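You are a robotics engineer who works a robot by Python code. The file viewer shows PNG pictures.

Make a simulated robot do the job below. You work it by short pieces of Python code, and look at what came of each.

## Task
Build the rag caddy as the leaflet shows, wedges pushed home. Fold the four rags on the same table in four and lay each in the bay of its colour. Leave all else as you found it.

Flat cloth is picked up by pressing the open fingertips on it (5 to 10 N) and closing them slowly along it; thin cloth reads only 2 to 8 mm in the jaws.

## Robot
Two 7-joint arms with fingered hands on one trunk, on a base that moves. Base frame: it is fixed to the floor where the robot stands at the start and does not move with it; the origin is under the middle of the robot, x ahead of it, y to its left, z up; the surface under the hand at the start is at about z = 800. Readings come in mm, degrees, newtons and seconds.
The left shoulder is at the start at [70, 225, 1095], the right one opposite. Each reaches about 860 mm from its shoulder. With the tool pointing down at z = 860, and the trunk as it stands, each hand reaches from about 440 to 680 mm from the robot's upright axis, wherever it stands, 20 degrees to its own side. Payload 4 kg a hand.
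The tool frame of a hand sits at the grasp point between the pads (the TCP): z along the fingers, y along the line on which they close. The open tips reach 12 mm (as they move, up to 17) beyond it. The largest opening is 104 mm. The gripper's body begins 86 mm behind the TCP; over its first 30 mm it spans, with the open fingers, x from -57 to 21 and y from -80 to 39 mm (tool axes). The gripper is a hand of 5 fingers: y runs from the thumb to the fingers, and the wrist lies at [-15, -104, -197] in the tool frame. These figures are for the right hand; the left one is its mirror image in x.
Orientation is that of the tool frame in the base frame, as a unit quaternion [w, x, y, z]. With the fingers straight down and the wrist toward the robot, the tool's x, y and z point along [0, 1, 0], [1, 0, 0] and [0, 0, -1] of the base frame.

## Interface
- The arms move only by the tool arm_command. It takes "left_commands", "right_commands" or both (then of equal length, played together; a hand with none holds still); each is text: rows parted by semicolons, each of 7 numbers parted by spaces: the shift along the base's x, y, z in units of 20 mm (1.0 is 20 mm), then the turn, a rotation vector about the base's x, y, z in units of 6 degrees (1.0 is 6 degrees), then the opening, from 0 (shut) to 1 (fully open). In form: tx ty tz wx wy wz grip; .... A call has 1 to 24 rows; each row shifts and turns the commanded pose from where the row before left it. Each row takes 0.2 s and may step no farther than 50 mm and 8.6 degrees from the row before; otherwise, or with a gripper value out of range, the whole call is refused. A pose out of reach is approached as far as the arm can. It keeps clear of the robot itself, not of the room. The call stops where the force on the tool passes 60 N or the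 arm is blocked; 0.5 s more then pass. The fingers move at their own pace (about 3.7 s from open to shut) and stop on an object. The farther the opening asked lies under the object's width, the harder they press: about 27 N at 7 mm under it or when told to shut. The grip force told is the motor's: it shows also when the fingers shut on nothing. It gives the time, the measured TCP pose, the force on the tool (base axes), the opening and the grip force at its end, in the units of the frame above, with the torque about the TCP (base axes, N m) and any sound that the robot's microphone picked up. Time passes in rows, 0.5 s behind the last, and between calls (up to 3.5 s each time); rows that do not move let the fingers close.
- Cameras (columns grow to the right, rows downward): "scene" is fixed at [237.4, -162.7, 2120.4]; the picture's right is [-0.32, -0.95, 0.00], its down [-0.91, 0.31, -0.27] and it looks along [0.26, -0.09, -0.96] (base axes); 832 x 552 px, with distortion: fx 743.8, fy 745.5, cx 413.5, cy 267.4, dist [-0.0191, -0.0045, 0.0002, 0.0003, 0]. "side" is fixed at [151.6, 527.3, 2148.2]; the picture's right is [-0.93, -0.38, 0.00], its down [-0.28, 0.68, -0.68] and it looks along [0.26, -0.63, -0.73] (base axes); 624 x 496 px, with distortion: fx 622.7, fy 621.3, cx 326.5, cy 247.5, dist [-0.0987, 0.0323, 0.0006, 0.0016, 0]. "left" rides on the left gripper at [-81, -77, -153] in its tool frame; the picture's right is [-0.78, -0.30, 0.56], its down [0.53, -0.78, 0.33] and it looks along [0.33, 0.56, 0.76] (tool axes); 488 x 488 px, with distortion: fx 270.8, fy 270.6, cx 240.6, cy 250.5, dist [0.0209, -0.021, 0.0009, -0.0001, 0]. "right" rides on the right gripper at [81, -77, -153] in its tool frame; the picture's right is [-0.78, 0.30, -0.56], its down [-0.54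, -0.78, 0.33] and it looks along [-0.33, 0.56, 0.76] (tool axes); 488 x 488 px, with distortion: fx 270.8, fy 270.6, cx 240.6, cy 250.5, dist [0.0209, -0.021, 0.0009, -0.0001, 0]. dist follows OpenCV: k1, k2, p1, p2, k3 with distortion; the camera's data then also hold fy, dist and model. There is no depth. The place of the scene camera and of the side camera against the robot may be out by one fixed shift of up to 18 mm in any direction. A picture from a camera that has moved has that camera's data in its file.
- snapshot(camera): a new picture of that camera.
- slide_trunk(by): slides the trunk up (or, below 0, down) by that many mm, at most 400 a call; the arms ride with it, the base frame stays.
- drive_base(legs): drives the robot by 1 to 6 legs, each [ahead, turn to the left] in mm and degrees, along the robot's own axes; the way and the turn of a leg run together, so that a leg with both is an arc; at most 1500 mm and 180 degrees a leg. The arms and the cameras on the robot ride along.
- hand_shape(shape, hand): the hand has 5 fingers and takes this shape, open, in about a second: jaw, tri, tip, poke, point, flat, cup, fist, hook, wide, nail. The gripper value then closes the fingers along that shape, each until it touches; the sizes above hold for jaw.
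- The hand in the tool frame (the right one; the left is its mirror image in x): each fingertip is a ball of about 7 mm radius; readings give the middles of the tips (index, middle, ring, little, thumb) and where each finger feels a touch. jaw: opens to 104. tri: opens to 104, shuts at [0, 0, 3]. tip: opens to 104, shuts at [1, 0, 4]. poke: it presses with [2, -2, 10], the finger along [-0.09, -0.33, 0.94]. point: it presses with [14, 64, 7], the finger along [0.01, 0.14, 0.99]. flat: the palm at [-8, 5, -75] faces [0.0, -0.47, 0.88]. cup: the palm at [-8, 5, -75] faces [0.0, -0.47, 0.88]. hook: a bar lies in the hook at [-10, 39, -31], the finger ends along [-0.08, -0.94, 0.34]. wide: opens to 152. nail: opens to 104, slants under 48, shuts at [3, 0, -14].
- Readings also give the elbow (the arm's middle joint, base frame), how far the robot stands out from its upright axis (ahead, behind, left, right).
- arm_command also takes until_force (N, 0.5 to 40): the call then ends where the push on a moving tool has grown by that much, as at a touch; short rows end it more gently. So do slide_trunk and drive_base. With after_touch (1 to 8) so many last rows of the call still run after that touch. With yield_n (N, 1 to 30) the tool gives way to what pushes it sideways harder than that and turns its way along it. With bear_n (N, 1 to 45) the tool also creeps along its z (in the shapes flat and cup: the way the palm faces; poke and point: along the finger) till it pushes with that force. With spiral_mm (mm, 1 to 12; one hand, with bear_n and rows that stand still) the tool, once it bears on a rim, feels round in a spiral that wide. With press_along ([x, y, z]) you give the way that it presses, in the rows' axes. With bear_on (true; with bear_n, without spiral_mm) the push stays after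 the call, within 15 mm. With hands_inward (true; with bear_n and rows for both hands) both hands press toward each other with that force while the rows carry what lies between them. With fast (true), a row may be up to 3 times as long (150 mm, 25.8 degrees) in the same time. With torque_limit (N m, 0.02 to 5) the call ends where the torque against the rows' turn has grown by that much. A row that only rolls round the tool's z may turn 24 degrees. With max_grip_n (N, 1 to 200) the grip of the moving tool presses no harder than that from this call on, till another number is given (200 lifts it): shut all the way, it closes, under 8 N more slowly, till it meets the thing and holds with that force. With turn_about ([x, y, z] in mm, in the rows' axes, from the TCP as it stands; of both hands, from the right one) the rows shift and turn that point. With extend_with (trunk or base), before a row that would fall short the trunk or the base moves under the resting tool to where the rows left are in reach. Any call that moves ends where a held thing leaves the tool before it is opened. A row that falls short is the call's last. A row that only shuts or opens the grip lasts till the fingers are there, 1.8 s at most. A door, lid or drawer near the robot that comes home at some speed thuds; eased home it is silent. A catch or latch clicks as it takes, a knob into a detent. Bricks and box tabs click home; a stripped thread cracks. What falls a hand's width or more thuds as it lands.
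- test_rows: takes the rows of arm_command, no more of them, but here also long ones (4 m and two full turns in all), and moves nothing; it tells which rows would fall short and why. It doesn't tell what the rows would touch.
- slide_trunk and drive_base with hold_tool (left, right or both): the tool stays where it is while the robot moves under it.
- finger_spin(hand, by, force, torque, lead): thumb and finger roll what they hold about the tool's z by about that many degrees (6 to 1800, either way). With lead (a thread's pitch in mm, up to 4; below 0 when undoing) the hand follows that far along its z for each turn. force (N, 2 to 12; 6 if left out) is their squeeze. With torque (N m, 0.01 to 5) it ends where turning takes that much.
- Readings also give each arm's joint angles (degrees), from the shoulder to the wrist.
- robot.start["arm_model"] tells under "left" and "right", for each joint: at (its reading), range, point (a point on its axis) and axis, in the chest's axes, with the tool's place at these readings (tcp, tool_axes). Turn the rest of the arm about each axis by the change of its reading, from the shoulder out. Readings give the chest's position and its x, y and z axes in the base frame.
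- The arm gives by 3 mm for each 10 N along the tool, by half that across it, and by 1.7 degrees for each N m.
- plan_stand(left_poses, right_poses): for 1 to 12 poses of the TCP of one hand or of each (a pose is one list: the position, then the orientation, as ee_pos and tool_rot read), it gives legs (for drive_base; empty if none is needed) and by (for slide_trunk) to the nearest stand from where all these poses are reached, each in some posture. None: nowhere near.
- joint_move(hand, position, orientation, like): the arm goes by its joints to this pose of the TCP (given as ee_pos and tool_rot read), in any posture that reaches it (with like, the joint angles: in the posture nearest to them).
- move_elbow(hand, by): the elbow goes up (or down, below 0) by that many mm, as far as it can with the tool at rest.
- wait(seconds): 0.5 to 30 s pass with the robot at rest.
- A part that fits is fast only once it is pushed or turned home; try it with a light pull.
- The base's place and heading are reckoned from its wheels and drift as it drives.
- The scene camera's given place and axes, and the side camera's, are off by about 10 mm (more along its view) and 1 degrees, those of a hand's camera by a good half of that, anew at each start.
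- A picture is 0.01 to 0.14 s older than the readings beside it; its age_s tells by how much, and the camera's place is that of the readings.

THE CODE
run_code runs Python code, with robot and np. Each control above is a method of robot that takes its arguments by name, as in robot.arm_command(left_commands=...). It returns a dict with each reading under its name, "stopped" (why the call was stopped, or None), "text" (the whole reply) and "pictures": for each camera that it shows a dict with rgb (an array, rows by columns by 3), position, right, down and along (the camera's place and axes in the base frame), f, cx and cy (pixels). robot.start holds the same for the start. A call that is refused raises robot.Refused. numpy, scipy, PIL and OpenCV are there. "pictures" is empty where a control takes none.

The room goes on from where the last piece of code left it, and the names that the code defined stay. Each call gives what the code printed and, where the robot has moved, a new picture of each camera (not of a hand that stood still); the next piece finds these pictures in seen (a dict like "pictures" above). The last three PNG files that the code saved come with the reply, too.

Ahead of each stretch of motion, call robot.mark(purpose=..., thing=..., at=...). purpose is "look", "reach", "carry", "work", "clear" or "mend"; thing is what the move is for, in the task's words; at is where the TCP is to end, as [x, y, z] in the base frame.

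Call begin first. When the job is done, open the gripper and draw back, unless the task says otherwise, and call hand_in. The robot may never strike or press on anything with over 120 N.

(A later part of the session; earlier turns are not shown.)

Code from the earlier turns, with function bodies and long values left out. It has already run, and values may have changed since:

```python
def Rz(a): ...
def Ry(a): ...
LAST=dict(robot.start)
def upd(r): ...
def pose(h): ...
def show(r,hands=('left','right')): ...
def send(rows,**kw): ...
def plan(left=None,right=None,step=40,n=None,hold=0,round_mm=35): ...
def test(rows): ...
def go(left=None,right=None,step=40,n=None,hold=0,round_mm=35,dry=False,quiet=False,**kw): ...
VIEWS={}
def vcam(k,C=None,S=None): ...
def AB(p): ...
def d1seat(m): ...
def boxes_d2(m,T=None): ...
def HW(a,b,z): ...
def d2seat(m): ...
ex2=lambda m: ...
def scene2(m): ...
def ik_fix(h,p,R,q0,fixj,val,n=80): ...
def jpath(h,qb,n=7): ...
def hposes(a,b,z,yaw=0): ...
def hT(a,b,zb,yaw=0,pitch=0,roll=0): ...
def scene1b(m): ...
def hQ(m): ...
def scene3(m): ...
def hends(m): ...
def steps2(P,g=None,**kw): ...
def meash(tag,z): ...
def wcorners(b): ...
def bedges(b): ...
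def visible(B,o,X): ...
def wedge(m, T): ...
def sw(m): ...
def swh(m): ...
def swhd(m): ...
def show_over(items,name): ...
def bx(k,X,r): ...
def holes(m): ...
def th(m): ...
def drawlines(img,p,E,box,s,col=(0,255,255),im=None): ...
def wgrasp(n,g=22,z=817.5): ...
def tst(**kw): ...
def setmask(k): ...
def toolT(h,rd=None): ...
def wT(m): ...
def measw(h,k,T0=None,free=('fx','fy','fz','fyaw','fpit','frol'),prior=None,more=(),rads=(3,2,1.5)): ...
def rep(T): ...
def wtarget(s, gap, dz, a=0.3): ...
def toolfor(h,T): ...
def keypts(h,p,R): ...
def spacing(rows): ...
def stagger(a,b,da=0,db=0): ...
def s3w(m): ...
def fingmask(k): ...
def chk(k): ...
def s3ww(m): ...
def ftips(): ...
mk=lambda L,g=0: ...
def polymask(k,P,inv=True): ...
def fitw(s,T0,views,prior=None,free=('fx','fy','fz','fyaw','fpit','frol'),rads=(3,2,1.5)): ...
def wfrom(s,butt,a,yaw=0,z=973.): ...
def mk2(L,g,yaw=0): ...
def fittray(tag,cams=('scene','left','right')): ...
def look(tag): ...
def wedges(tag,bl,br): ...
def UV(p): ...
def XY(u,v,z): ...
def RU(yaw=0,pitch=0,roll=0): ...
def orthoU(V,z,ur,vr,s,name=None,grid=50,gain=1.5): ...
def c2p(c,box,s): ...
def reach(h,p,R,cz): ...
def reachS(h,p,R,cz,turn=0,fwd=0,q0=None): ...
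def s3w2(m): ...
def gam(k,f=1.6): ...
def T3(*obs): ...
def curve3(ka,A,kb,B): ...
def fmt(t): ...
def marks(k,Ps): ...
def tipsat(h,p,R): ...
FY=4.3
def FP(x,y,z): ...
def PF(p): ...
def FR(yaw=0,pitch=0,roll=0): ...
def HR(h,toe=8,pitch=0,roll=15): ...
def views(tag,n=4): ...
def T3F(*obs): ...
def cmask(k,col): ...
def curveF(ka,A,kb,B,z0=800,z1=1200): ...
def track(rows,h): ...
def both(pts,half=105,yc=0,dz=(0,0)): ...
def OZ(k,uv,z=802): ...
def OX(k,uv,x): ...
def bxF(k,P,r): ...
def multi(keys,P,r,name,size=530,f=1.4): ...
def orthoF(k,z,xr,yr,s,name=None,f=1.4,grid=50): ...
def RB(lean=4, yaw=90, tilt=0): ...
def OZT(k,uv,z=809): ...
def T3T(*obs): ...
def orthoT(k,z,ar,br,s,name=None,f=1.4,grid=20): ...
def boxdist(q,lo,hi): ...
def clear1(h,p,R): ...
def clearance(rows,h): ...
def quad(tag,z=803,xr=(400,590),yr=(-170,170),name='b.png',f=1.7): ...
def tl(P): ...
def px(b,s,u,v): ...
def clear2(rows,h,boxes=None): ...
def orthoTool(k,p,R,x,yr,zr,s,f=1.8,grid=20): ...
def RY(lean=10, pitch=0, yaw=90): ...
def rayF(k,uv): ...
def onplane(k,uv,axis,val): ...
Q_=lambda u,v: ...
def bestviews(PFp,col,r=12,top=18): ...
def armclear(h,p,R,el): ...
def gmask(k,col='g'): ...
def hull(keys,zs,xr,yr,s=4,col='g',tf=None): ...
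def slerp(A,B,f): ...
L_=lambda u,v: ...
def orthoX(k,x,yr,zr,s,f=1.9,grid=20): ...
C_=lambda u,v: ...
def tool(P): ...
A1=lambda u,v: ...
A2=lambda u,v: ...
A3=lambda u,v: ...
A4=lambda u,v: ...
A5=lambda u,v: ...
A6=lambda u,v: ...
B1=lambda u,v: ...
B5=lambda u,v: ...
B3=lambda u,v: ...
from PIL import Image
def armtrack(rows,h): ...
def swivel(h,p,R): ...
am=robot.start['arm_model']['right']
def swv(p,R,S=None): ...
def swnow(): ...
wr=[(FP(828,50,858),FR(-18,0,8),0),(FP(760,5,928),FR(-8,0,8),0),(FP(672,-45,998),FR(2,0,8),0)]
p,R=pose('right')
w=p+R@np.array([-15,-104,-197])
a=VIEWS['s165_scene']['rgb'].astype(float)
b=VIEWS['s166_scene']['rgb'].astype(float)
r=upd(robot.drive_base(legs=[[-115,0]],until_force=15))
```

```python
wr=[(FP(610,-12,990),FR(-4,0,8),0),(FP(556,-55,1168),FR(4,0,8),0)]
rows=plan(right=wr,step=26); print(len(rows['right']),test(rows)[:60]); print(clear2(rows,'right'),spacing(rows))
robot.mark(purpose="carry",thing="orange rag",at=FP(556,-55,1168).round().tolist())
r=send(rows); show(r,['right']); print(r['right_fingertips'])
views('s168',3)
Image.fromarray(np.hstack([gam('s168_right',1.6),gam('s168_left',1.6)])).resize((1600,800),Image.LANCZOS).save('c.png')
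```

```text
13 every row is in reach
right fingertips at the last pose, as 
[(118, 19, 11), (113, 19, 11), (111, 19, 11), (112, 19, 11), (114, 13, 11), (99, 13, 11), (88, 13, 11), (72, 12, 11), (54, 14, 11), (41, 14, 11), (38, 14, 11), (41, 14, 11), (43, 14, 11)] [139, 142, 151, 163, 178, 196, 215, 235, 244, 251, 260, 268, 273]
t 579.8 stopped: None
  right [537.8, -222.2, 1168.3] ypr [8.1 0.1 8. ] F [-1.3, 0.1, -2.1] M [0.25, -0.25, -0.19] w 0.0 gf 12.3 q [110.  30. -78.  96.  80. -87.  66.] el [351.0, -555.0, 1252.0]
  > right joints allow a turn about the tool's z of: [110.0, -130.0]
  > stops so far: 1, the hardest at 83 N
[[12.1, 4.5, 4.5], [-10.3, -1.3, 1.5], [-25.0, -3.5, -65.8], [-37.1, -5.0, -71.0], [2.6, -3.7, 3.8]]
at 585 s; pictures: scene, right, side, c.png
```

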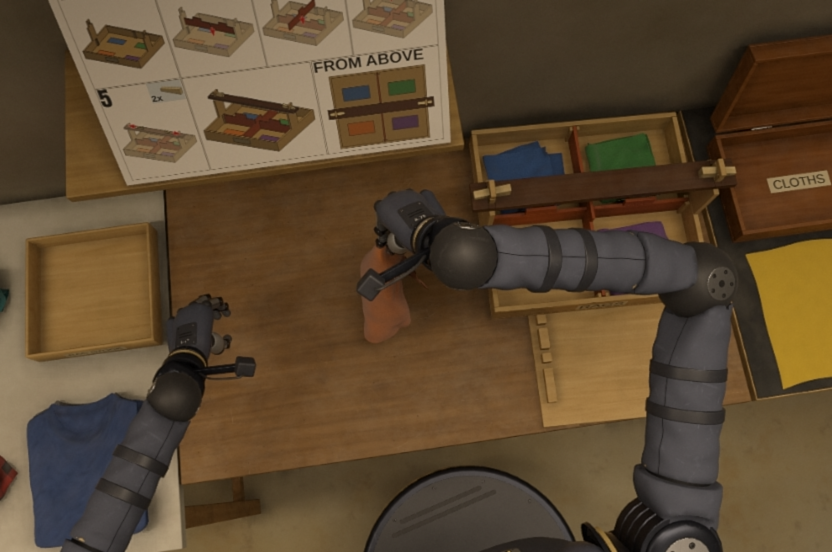

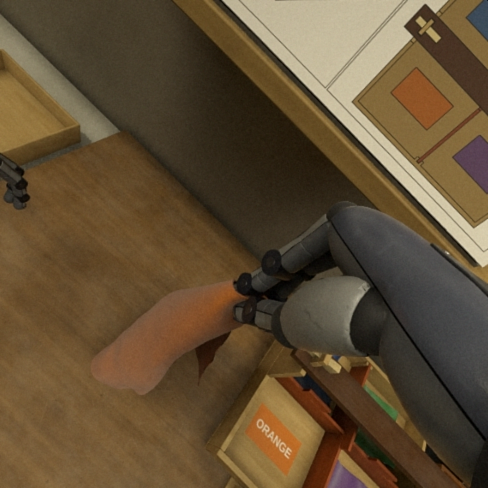

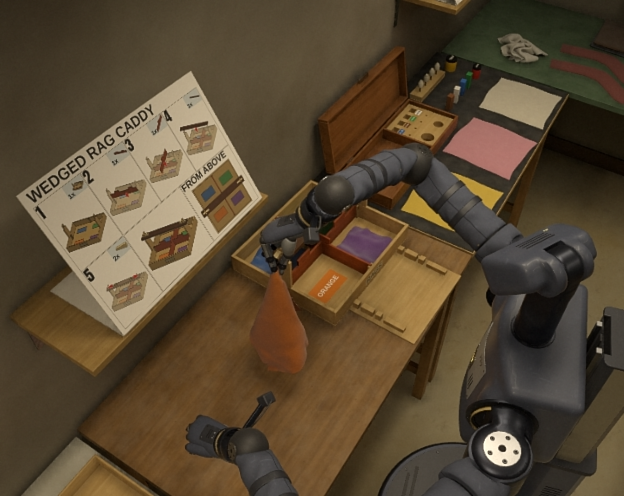

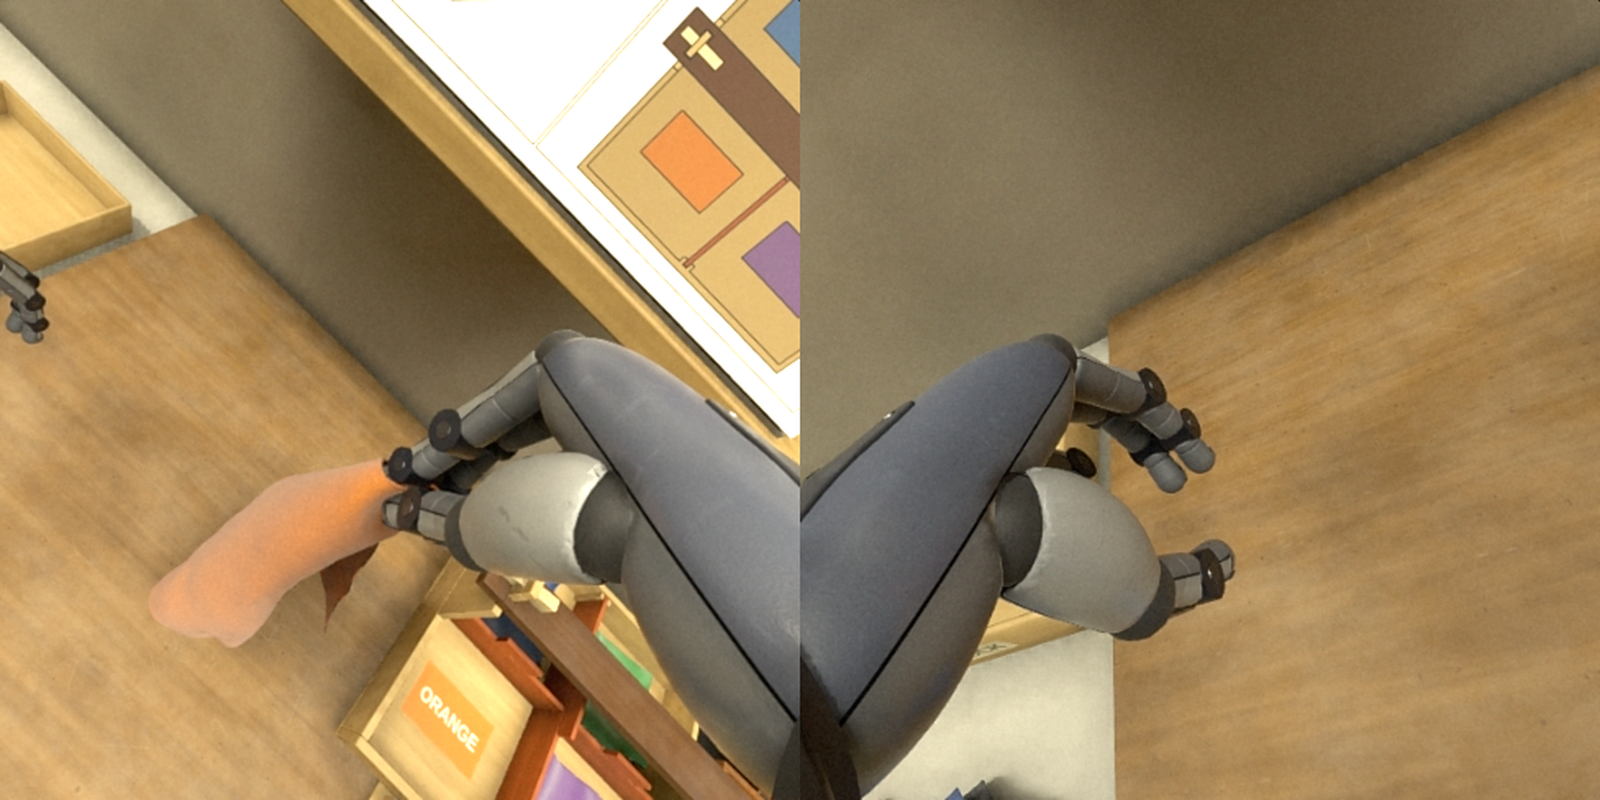

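```python
views('s169',3)
multi(['s169_scene','s169_side','s169_right'],[545,-55,980],170,'a.png',size=530,f=2.0)
multi(['s168_scene','s168_side','s168_right'],[545,-55,980],170,'b.png',size=530,f=2.0)
```

```text
s169_scene (292, 180, 504, 392) 2.5
s169_side (213, 248, 359, 395) 3.63
s169_right (45, 222, 303, 480) 2.05
s168_scene (292, 180, 504, 392) 2.5
s168_side (213, 248, 359, 395) 3.63
s168_right (45, 222, 303, 480) 2.05
at 585 s; pictures: a.png, b.png
```

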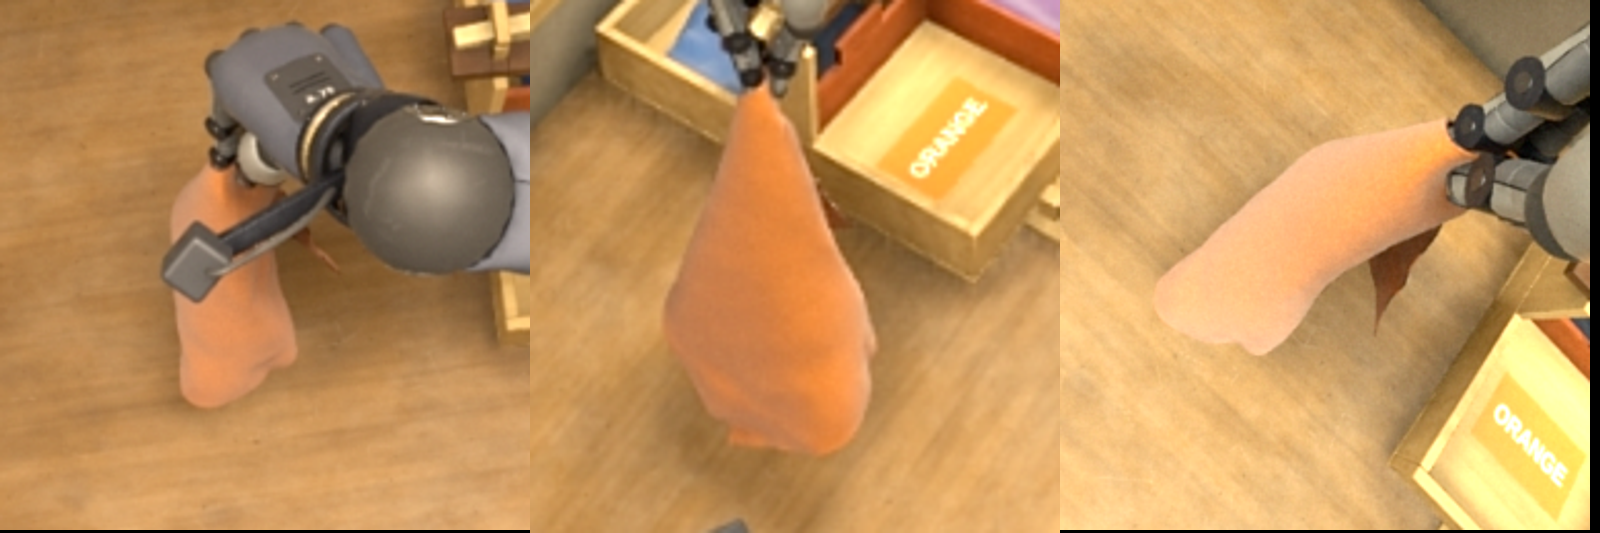

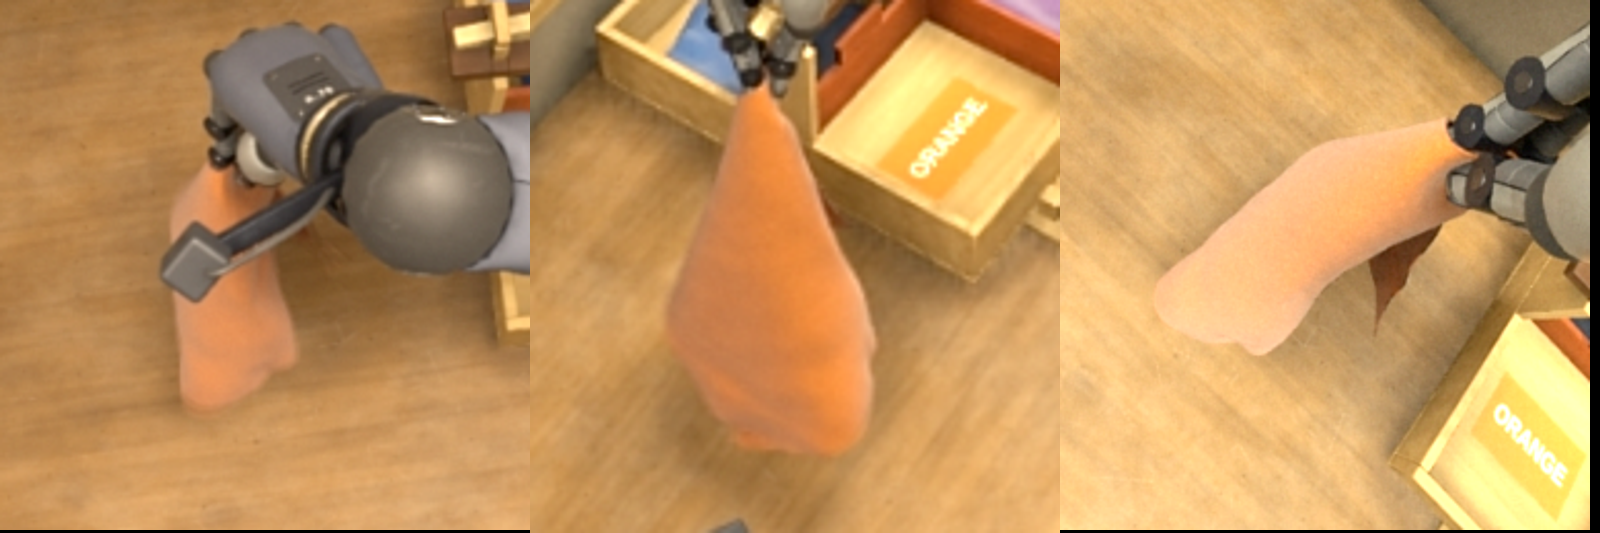

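```python
print(T3F(('s169_scene',(428,288.8)),('s169_right',(199.1,386.9)),('s169_side',(301.2,310.3))))
multi(['s169_scene','s169_side','s169_right'],[545,-100,950],70,'a.png',size=530,f=2.2)
im=hull(['s169_scene','s169_side','s169_right'],[1080,1020,980,950,920,890,860,830],(440,640),(-150,30),s=2.2,col='o')
Image.fromarray(im).save('b.png')
```

```text
(array([523.2, -98.5, 979.8]), [1.2, 2.2, 1.2])
s169_scene (381, 238, 466, 323) 6.24
s169_side (264, 285, 322, 344) 9.14
s169_right (150, 321, 246, 417) 5.52
at 585 s; pictures: a.png, b.png
```

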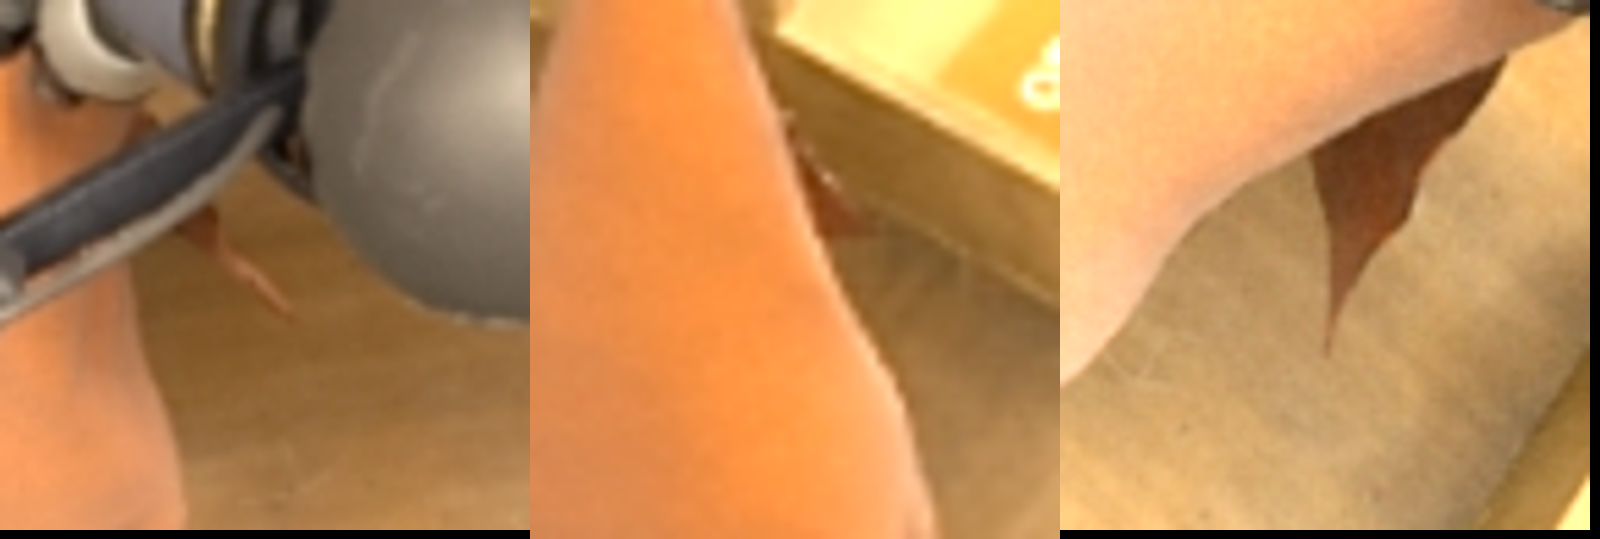

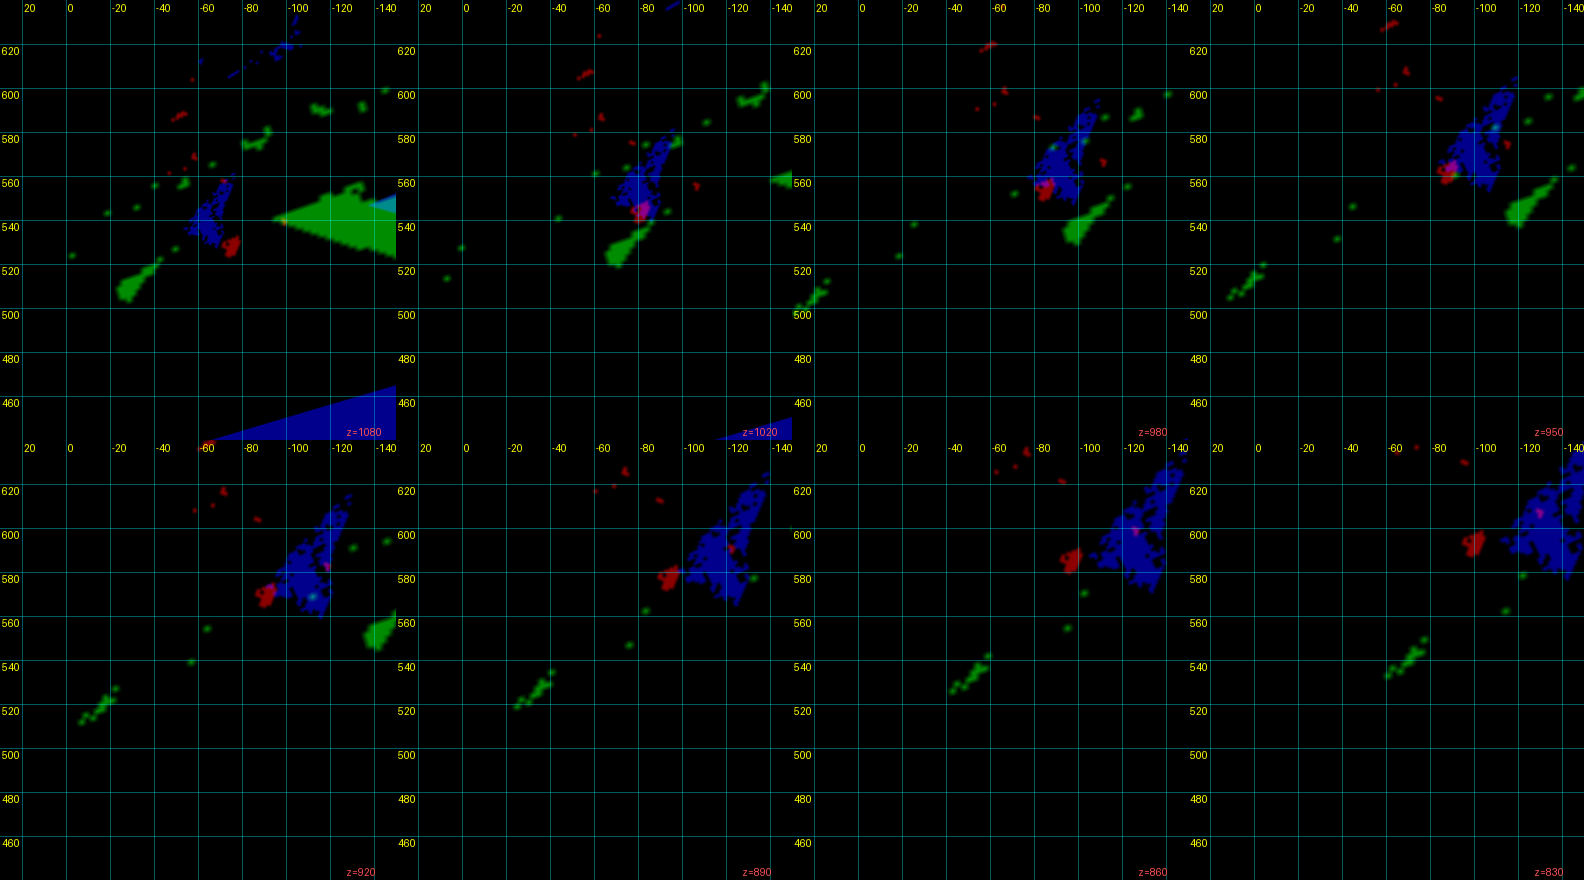

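```python
wr=[(FP(550,-55,1168),FR(-50,0,6),0),(FP(542,-55,1168),FR(-108,0,4),0)]
wl=[(FP(545,170,950),FR(5,-3,-35),0.26),(FP(484,66,992),FR(20,0,-62),0.26)]
rows=plan(left=wl,right=wr,step=42); print(len(rows['right']),test(rows)[:400]); print(clear2(rows,'right')); print(spacing(rows))
```

```text
16 every row is in reach
left fingertips at the last pose, as now bent (base frame): [[479.0, -106.0, 998.0], [475.0, -98.0, 983.0], [425.0, -55.0, 997.0], [419.0, -46.0, 990.0], [438.0, -119.0, 991.0]]
right fingertips at the last pose, as now bent (base frame): [[534.0, -232.0, 1163.0], [514.0, -221.0, 1165.0], [495.0, -214.0, 1230.0], [484.0, -210.0, 1236.0], [526.0, -222.0, 1164.0]]
[(47, 14, 11), (55, 14, 11), (60, 11, 11), (61, 11, 11), (64, 11, 11), (67, 11, 11), (71, 11, 11), (75, 11, 11), (80, 11, 11), (84, 18, 11), (71, 18, 11), (59, 18, 11), (47, 18, 11), (35, 18, 11), (27, 18, 11), (23, 18, 11)]
[271, 267, 264, 262, 261, 260, 260, 259, 256, 254, 252, 251, 244, 234, 225, 221]
at 585 s; pictures: scene, side
```

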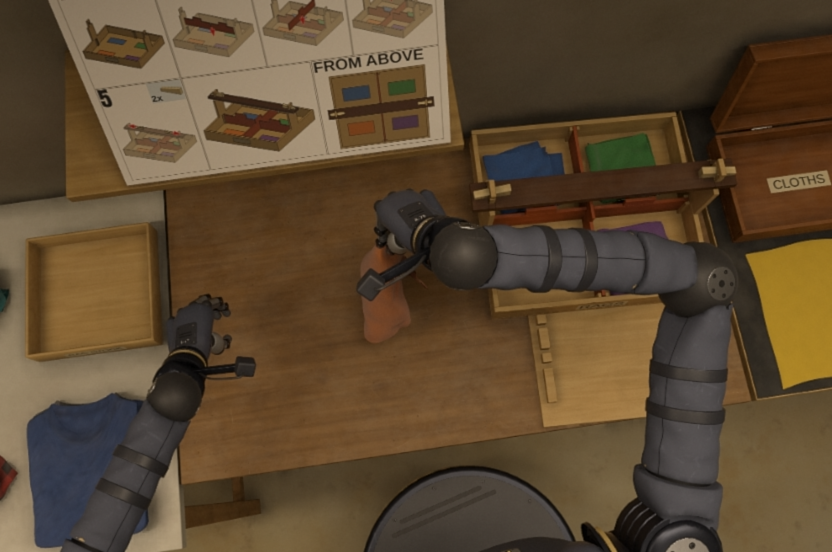

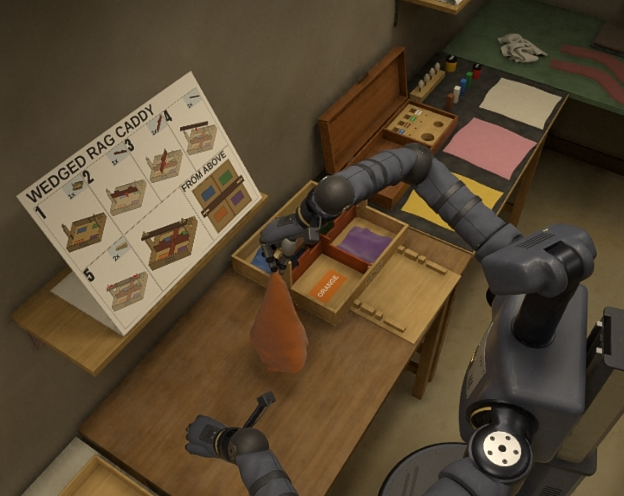

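```python
robot.mark(purpose="reach",thing="orange rag, its neighbouring corner",at=FP(515,-18,975).round().tolist())
r=send(rows); show(r)
views('s170',2)
```

```text
t 588.9 stopped: None
  left [456.8, -107.0, 992.6] ypr [ 24.4   0.1 -62. ] F [-4.6, 0.9, -0.8] M [-0.27, 0.02, 0.47] w 27.4 gf 0.1 q [ 62.  59. -77. 138.  12. -53. 141.] el [176.9, 306.0, 1065.0]
  right [523.6, -223.8, 1167.8] ypr [-103.4    0.1    4.1] F [-0.8, -2.4, -0.1] M [0.36, 0.05, 0.0] w 0.0 gf 11.7 q [ 135.  -12. -138.   52.  135. -115.  145.] el [293.0, -329.0, 1365.0]
  > left joints allow a turn about the tool's z of: [60.0, -90.0]
  > right joints allow a turn about the tool's z of: [0.0, -250.0]
  > stops so far: 1, the hardest at 83 N
at 590 s; pictures: scene, right, left, side
```

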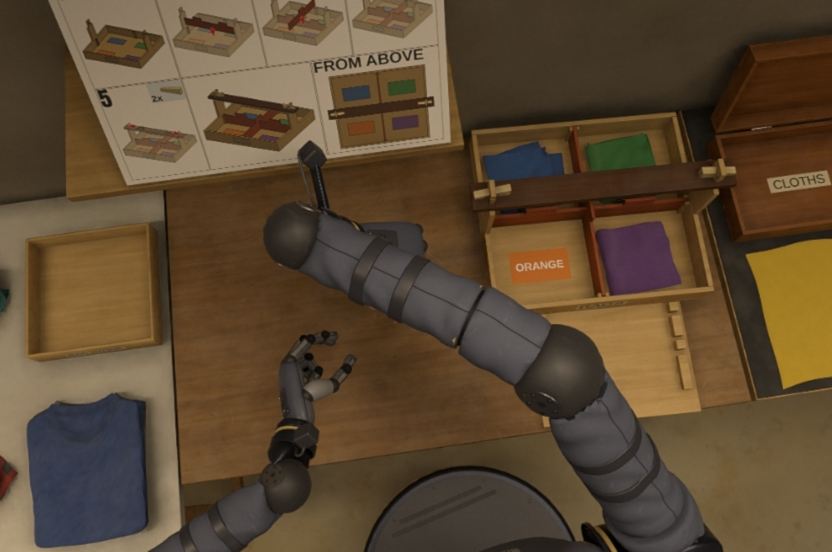

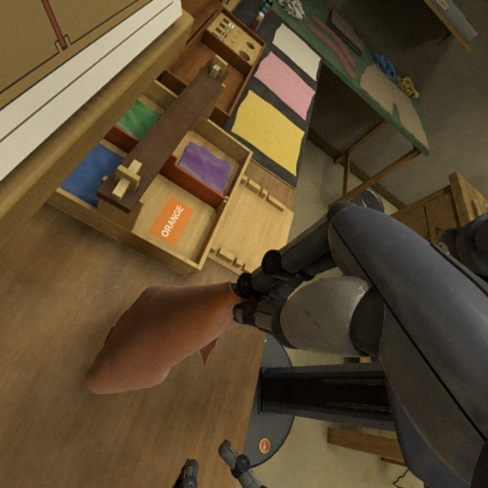

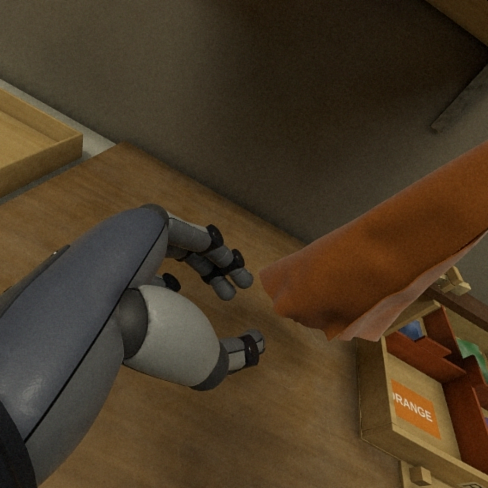

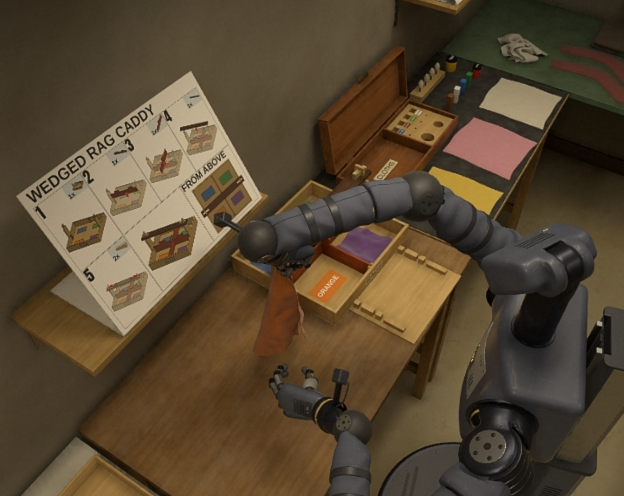

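```python
views('s171',3)
multi(['s171_scene','s171_side','s171_right','s171_left'],[520,-15,975],110,'a.png',size=790,f=2.0)
```

```text
s171_scene (311, 241, 449, 379) 5.72
s171_side (243, 291, 339, 388) 8.23
s171_right (99, 294, 262, 458) 4.85
s171_left (196, 189, 431, 424) 3.36
at 590 s; pictures: a.png
```

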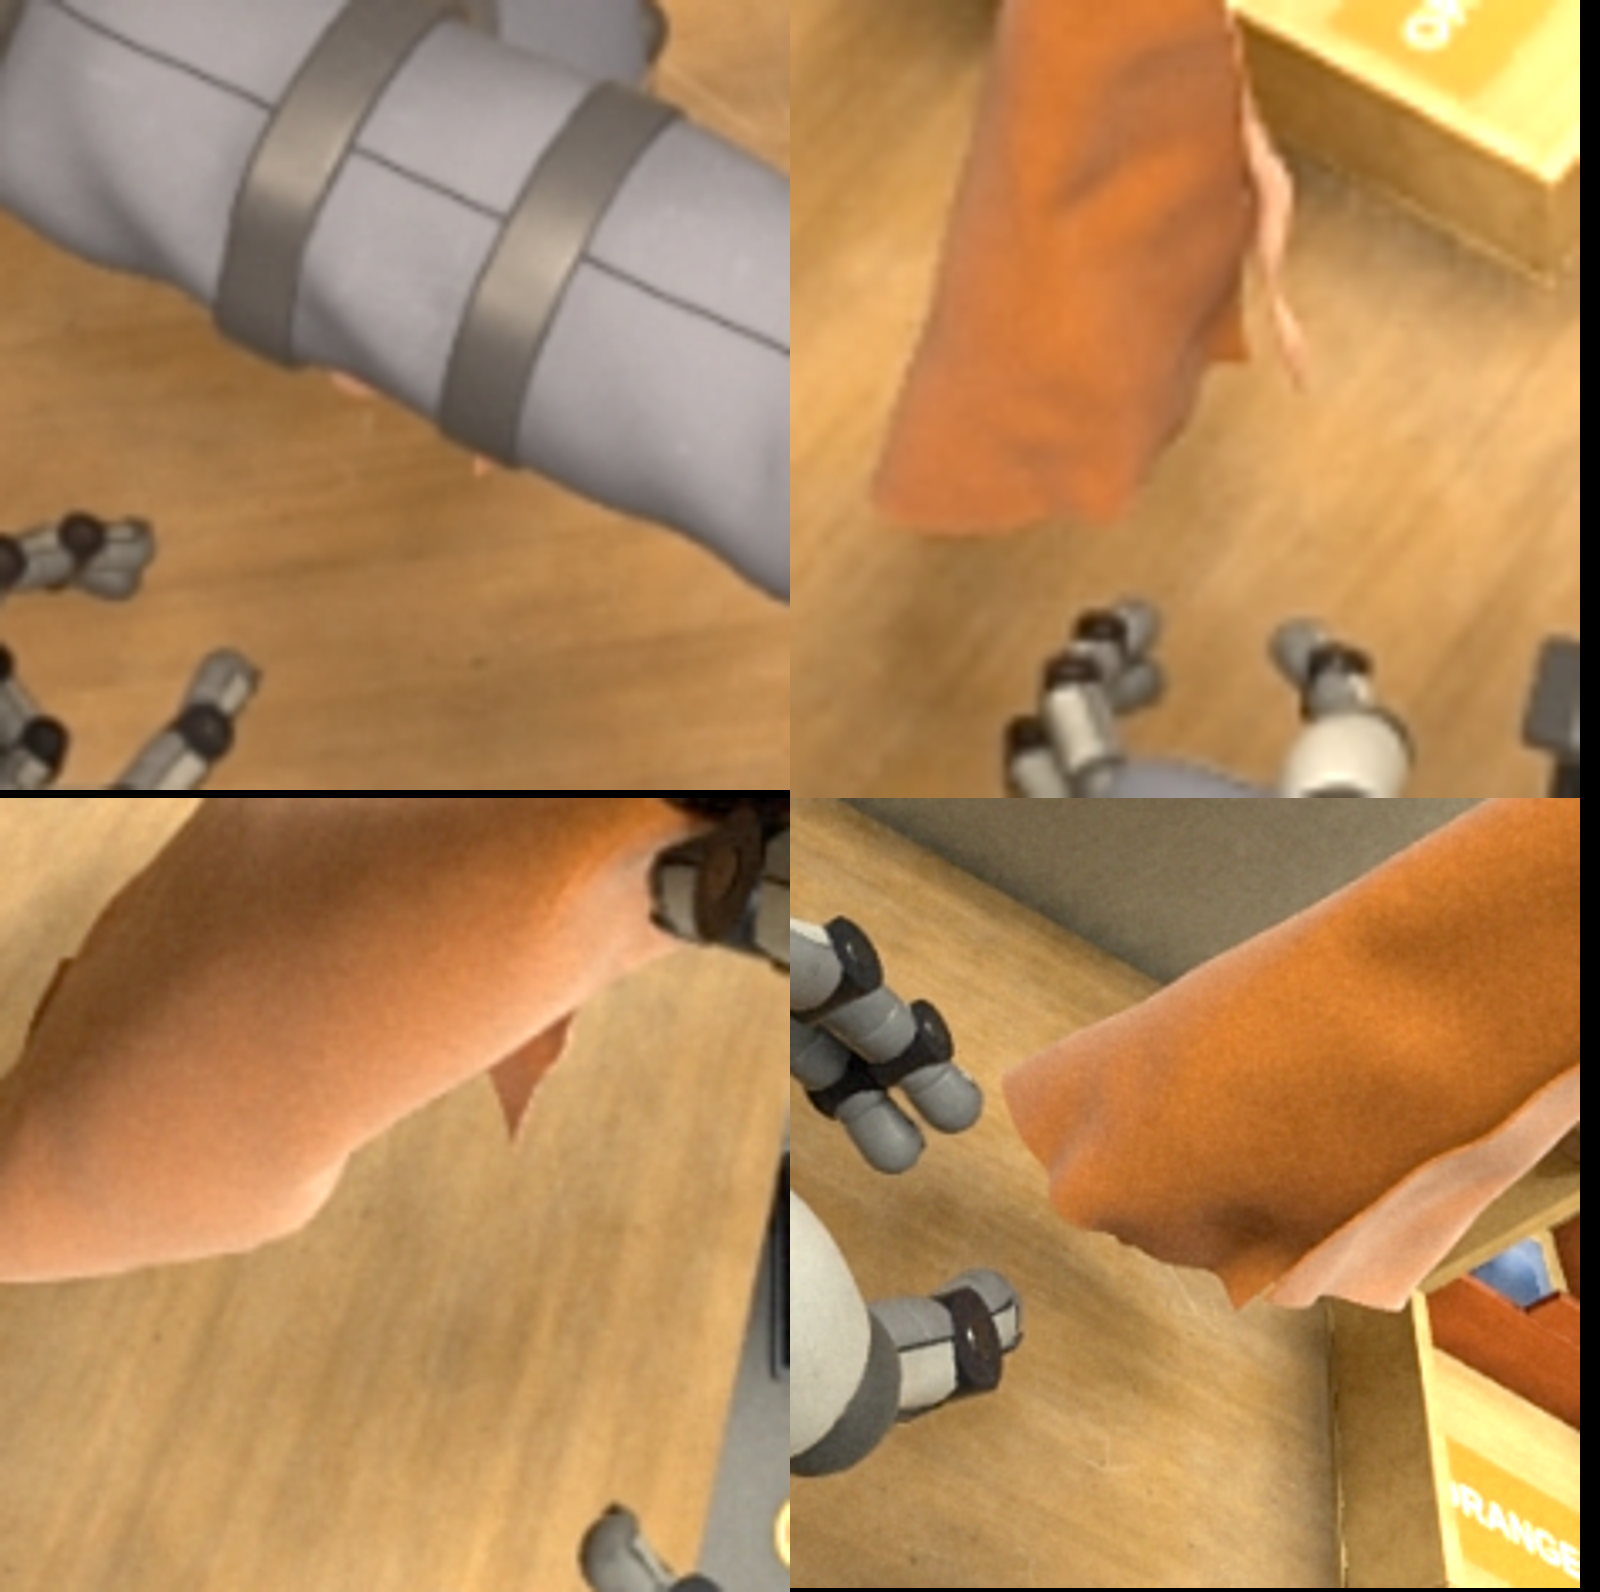

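```python
D,e=T3F(('s171_side',(305.2,338.6)),('s171_right',(205,365.1)),('s171_left',(338.3,338.4)),('s171_scene',(394.9,324))); print('D',D,e)
print('C?',T3F(('s171_side',(298.6,334.5)),('s171_left',(329,341.4))))
multi(['s171_side','s171_right','s171_left'],D+[8,-10,0],50,'a.png',size=530,f=2.2)
Image.fromarray(gam('s171_left',2.0)[120:400,240:488]).resize((1116,1260),Image.LANCZOS).save('b.png')
```

```text
D [491.1 -28.1 978.6] [2.1, 1.3, 2.0, 0.9]
C? (array([518.6, -63.1, 932.2]), [1.3, 1.3])
s171_side (281, 311, 325, 355) 12.05
s171_right (163, 320, 237, 393) 7.16
s171_left (290, 280, 396, 386) 5.0
at 590 s; pictures: a.png, b.png
```

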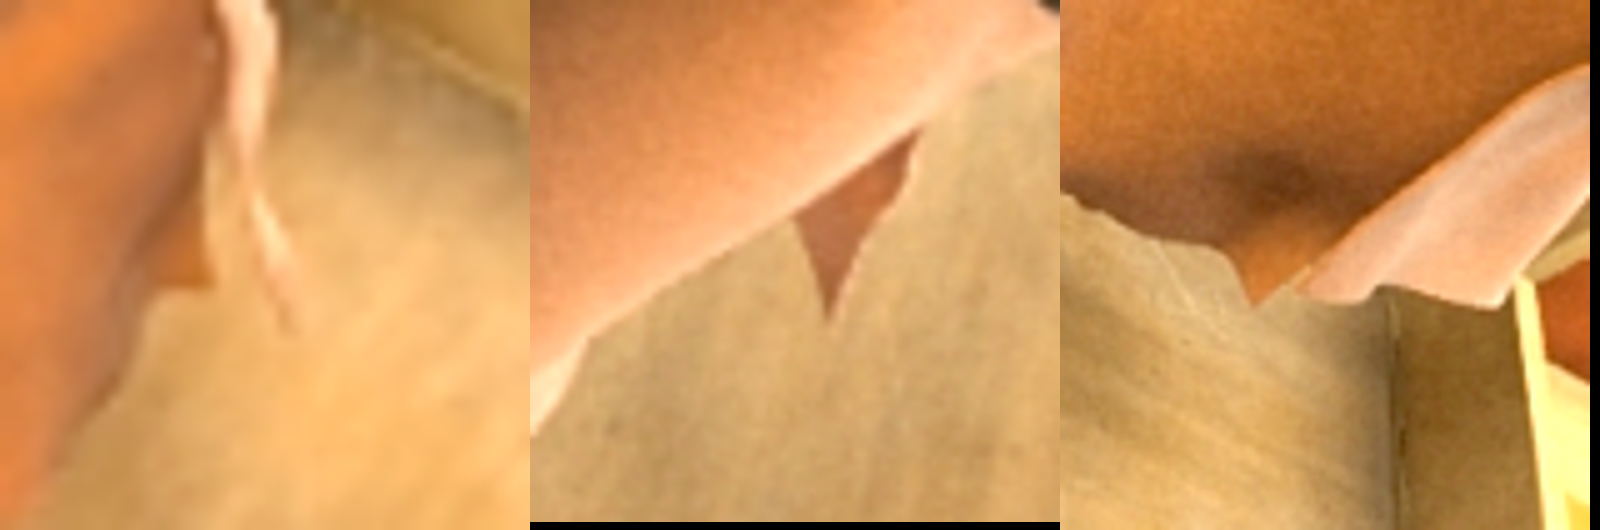

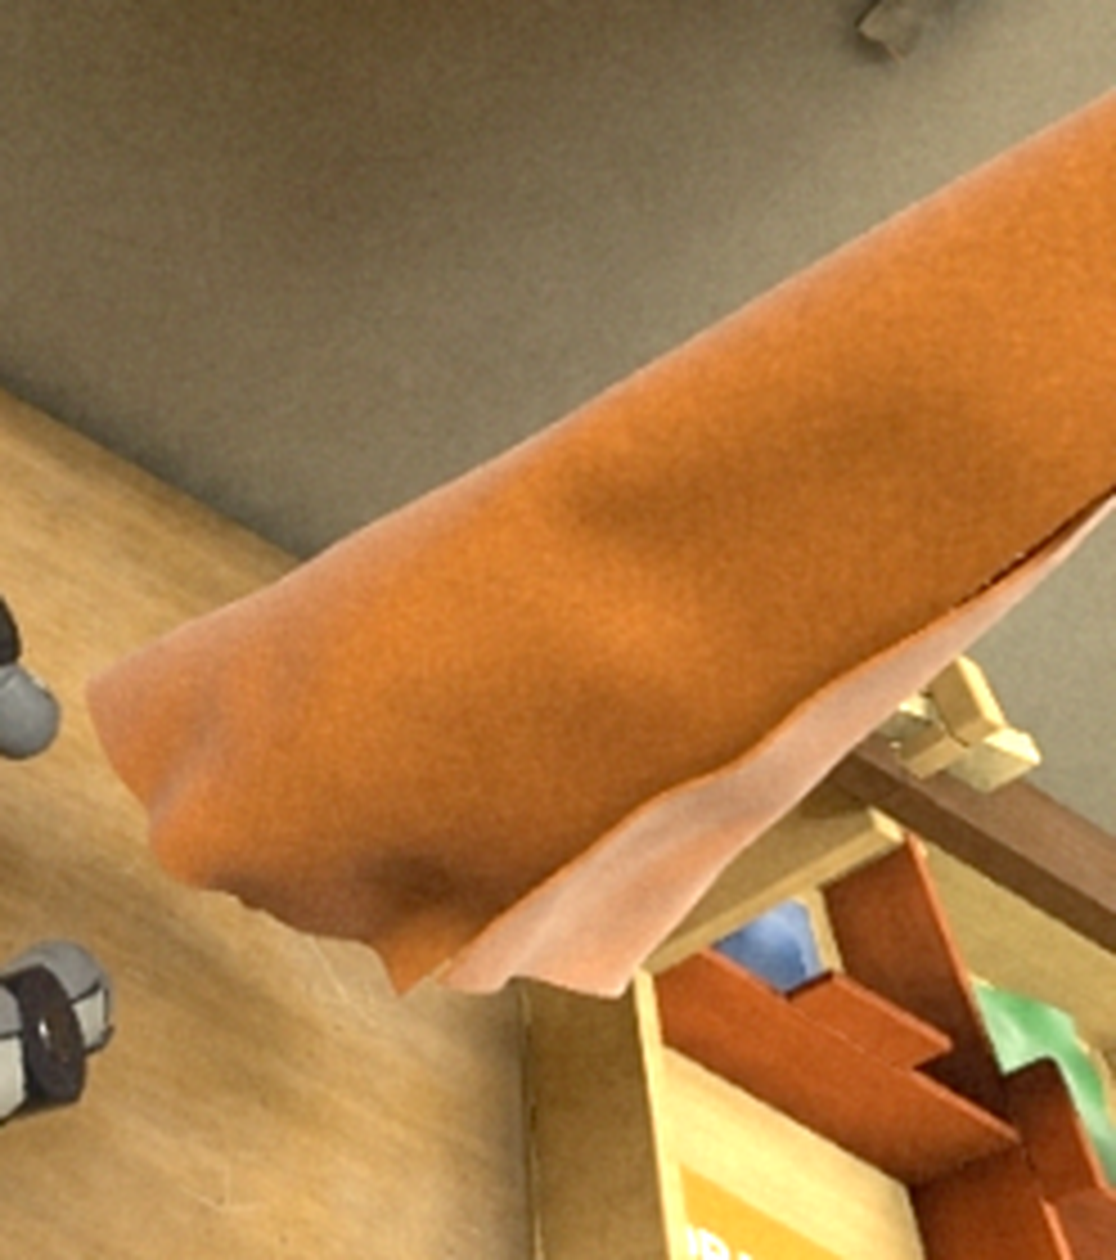

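```python
def edge3(k1,p1s,k2,poly):
    poly=np.array(poly,float); dense=np.vstack([np.linspace(poly[i],poly[i+1],30) for i in range(len(poly)-1)])
    out=[]
    for p1 in p1s:
        res=[T3F((k1,p1),(k2,q)) for q in dense]; i=int(np.argmin([sum(e) for _,e in res])); out.append((res[i][0],res[i][1],dense[i].round(1)))
    return out
Lb=lambda u,v:(240+u/4.5-0.4,120+v/4.5-0.4)
Rm=lambda u,v:(163+(u-530)/7.16-0.43,320+v/7.16-0.43)
Sm=lambda u,v:(281+u/12.05-0.46,311+v/12.05-0.46)
up_l=[Lb(*q) for q in [(438,984),(520,905),(640,810),(730,765),(830,680),(1000,580)]]
lo_l=[Lb(*q) for q in [(438,984),(490,993),(520,975),(620,995)]]
print('tip',T3F(('s171_right',Rm(828,325)),('s171_left',up_l[0])),T3F(('s171_side',Sm(292,335)),('s171_left',up_l[0])),T3F(('s171_side',Sm(292,335)),('s171_right',Rm(828,325))))
for o in edge3('s171_right',[Rm(*q) for q in [(846,283),(865,245),(910,175),(918,130)]],'s171_left',up_l): print('up',o)
for o in edge3('s171_right',[Rm(*q) for q in [(820,285),(812,255),(795,215)]],'s171_left',lo_l): print('lo',o)
for o in edge3('s171_side',[Sm(*q) for q in [(272,285),(252,225),(240,165),(222,90)]],'s171_left',up_l): print('up side',o)
for o in edge3('s171_left',[Lb(*q) for q in [(490,993),(520,975),(570,985),(620,995)]],'s171_side',[Sm(*q) for q in [(292,335),(300,290),(275,220),(258,170),(275,90),(275,20)]]): print('lo side',o)
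for k in ['s171_left','s171_right','s171_side']: print(k,PF(vcam(k)['position']).round())
```

```text
Traceback (most recent call last):
  File "code340", line 12, in <module>
    print('tip',T3F(('s171_right',Rm(828,325)),('s171_left',up_l[0])),T3F(('s171_side',Sm(292,335)),('s171_left',up_l[0])),T3F(('s171_side',Sm(292,335)),('s171_right',Rm(828,325))))
                ~~~^^^^^^^^^^^^^^^^^^^^^^^^^^^^^^^^^^^^^^^^^^^^^^^^^^
  File "code136", line 8, in T3F
    X,e=tri([(vcam(k),np.array(uv,float)) for k,uv in obs]);return PF(X),e
              ~~~~^^^
  File "code15", line 16, in vcam
    return cal(V,c,C[c],S[V.get('stand','B')] if c in('left','right') else None)
  File "code7", line 5, in cal
    R=Rm(p).T  # cam->world
      ~~^^^
TypeError: <lambda>() missing 1 required positional argument: 'v'
at 590 s; pictures: none, as the robot has not moved
```

```python
import linecache,re
src={}
for i in range(1,345):
    ls=linecache.getlines('code%d'%i)
    if ls: src[i]=''.join(ls)
print(len(src))
for nm in ['Rm','Lb','Sm','pts','L1','L2','S_','am','D','e','w','a','b','u','up','rt','sh','el']:
    hits=[(i,m.group(0)) for i,s in src.items() if i<313 for m in re.finditer(r'^def %s\(.*$|^%s\s*=\s*lambda.*$'%(nm,nm),s,re.M)]
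    if hits: print(nm,hits)
```

```text
341
Rm [(2, 'def Rm(p):')]
at 590 s; pictures: none, as the robot has not moved
```

```python
m=re.search(r'^def Rm\(p\):\n(?:[ \t].*\n)+',src[2],re.M); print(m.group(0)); exec(m.group(0))
Rmm=lambda u,v:(163+(u-530)/7.16-0.43,320+v/7.16-0.43)
print('tip',T3F(('s171_right',Rmm(828,325)),('s171_left',up_l[0])),T3F(('s171_side',Sm(292,335)),('s171_left',up_l[0])),T3F(('s171_side',Sm(292,335)),('s171_right',Rmm(828,325))))
for o in edge3('s171_right',[Rmm(*q) for q in [(846,283),(865,245),(910,175),(918,130)]],'s171_left',up_l): print('up',o)
for o in edge3('s171_right',[Rmm(*q) for q in [(820,285),(812,255),(795,215)]],'s171_left',lo_l): print('lo',o)
for o in edge3('s171_side',[Sm(*q) for q in [(272,285),(252,225),(240,165),(222,90)]],'s171_left',up_l): print('up side',o)
for o in edge3('s171_left',[Lb(*q) for q in [(490,993),(520,975),(570,985),(620,995)]],'s171_side',[Sm(*q) for q in [(292,335),(300,290),(275,220),(258,170),(275,90),(275,20)]]): print('lo side',o)
for k in ['s171_left','s171_right','s171_side']: print(k,PF(vcam(k)['position']).round())
```

```text
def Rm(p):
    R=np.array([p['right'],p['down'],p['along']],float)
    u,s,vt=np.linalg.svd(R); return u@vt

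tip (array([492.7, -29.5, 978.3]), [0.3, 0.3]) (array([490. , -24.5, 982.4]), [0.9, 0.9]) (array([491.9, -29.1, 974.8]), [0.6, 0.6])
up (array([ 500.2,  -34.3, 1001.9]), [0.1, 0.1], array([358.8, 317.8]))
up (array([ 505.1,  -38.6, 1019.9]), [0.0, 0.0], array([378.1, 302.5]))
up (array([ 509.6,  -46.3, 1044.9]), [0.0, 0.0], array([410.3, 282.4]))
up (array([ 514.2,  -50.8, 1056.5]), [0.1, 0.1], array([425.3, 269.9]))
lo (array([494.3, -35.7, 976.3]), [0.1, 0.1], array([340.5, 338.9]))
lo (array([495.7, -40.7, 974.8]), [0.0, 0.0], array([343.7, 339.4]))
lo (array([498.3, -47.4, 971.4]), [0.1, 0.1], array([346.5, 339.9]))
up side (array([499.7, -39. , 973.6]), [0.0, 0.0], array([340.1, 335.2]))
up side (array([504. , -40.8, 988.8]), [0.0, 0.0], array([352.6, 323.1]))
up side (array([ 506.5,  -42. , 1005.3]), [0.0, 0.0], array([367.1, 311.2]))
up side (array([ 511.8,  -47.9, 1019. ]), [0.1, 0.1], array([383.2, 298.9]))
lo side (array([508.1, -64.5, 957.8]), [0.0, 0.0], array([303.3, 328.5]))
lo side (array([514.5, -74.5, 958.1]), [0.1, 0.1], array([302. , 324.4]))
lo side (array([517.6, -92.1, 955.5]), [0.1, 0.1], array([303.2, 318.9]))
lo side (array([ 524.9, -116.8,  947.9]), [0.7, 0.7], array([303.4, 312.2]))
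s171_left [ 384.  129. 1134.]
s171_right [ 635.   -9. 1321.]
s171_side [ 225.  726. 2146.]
at 590 s; pictures: none, as the robot has not moved
```

```python
Dp=np.array([492.5,-29.3,978.0]); e_up=np.array([0.28,-0.21,0.94]); e_lo=np.array([0.29,-0.90,-0.33]); e_n=np.cross(e_up,e_lo); e_n/=np.linalg.norm(e_n)
RL=FR(22,6,-69); RLf=Rz(-FY)@RL; print(RLf.round(2),e_n.round(2))
Pc=Dp+12.5*e_lo+16*e_up; tcp=Pc-4*RLf[:,2]-3.5*RLf[:,1]; print(Pc,tcp)
wl=[(FP(*(tcp-45*RLf[:,2])),RL,0.24),(FP(*tcp),RL,0.23)]
rows=plan(left=wl,step=20,round_mm=20); print(len(rows['left']),test(rows)[:300]); print(spacing(rows))
robot.mark(purpose="reach",thing="orange rag, its neighbouring corner",at=FP(*tcp).round().tolist())
r=send(rows); show(r,['left'])
views('s172',2)
```

```text
[[-0.2  0.9  0.3]
 [ 0.3  0.4 -0.9]
 [-0.9 -0.1 -0.4]] [ 0.9  0.4 -0.2]
[500.6 -43.9 988.9] [496.1 -41.7 990.7]
7 every row is in reach
left fingertips at the last pose, as now bent (base frame): [[499.0, -211.0, 995.0], [494.0, -206.0, 979.0], [443.0, -163.0, 988.0], [437.0, -155.0, 980.0], [459.0, -226.0, 992.0]]
[212, 200, 189, 180, 180, 181, 179]
t 591.8 stopped: None
  left [476.4, -213.9, 990.8] ypr [ 26.2   5.8 -68.7] F [-5.7, -1.2, -0.3] M [-0.26, 0.03, 0.98] w 23.4 gf 0.0 q [ 60.  36. -78. 130.   5. -65. 150.] el [261.0, 217.0, 1012.0]
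  > left joints allow a turn about the tool's z of: [80.0, -90.0]
  > stops so far: 1, the hardest at 83 N
at 592 s; pictures: scene, left, side
```

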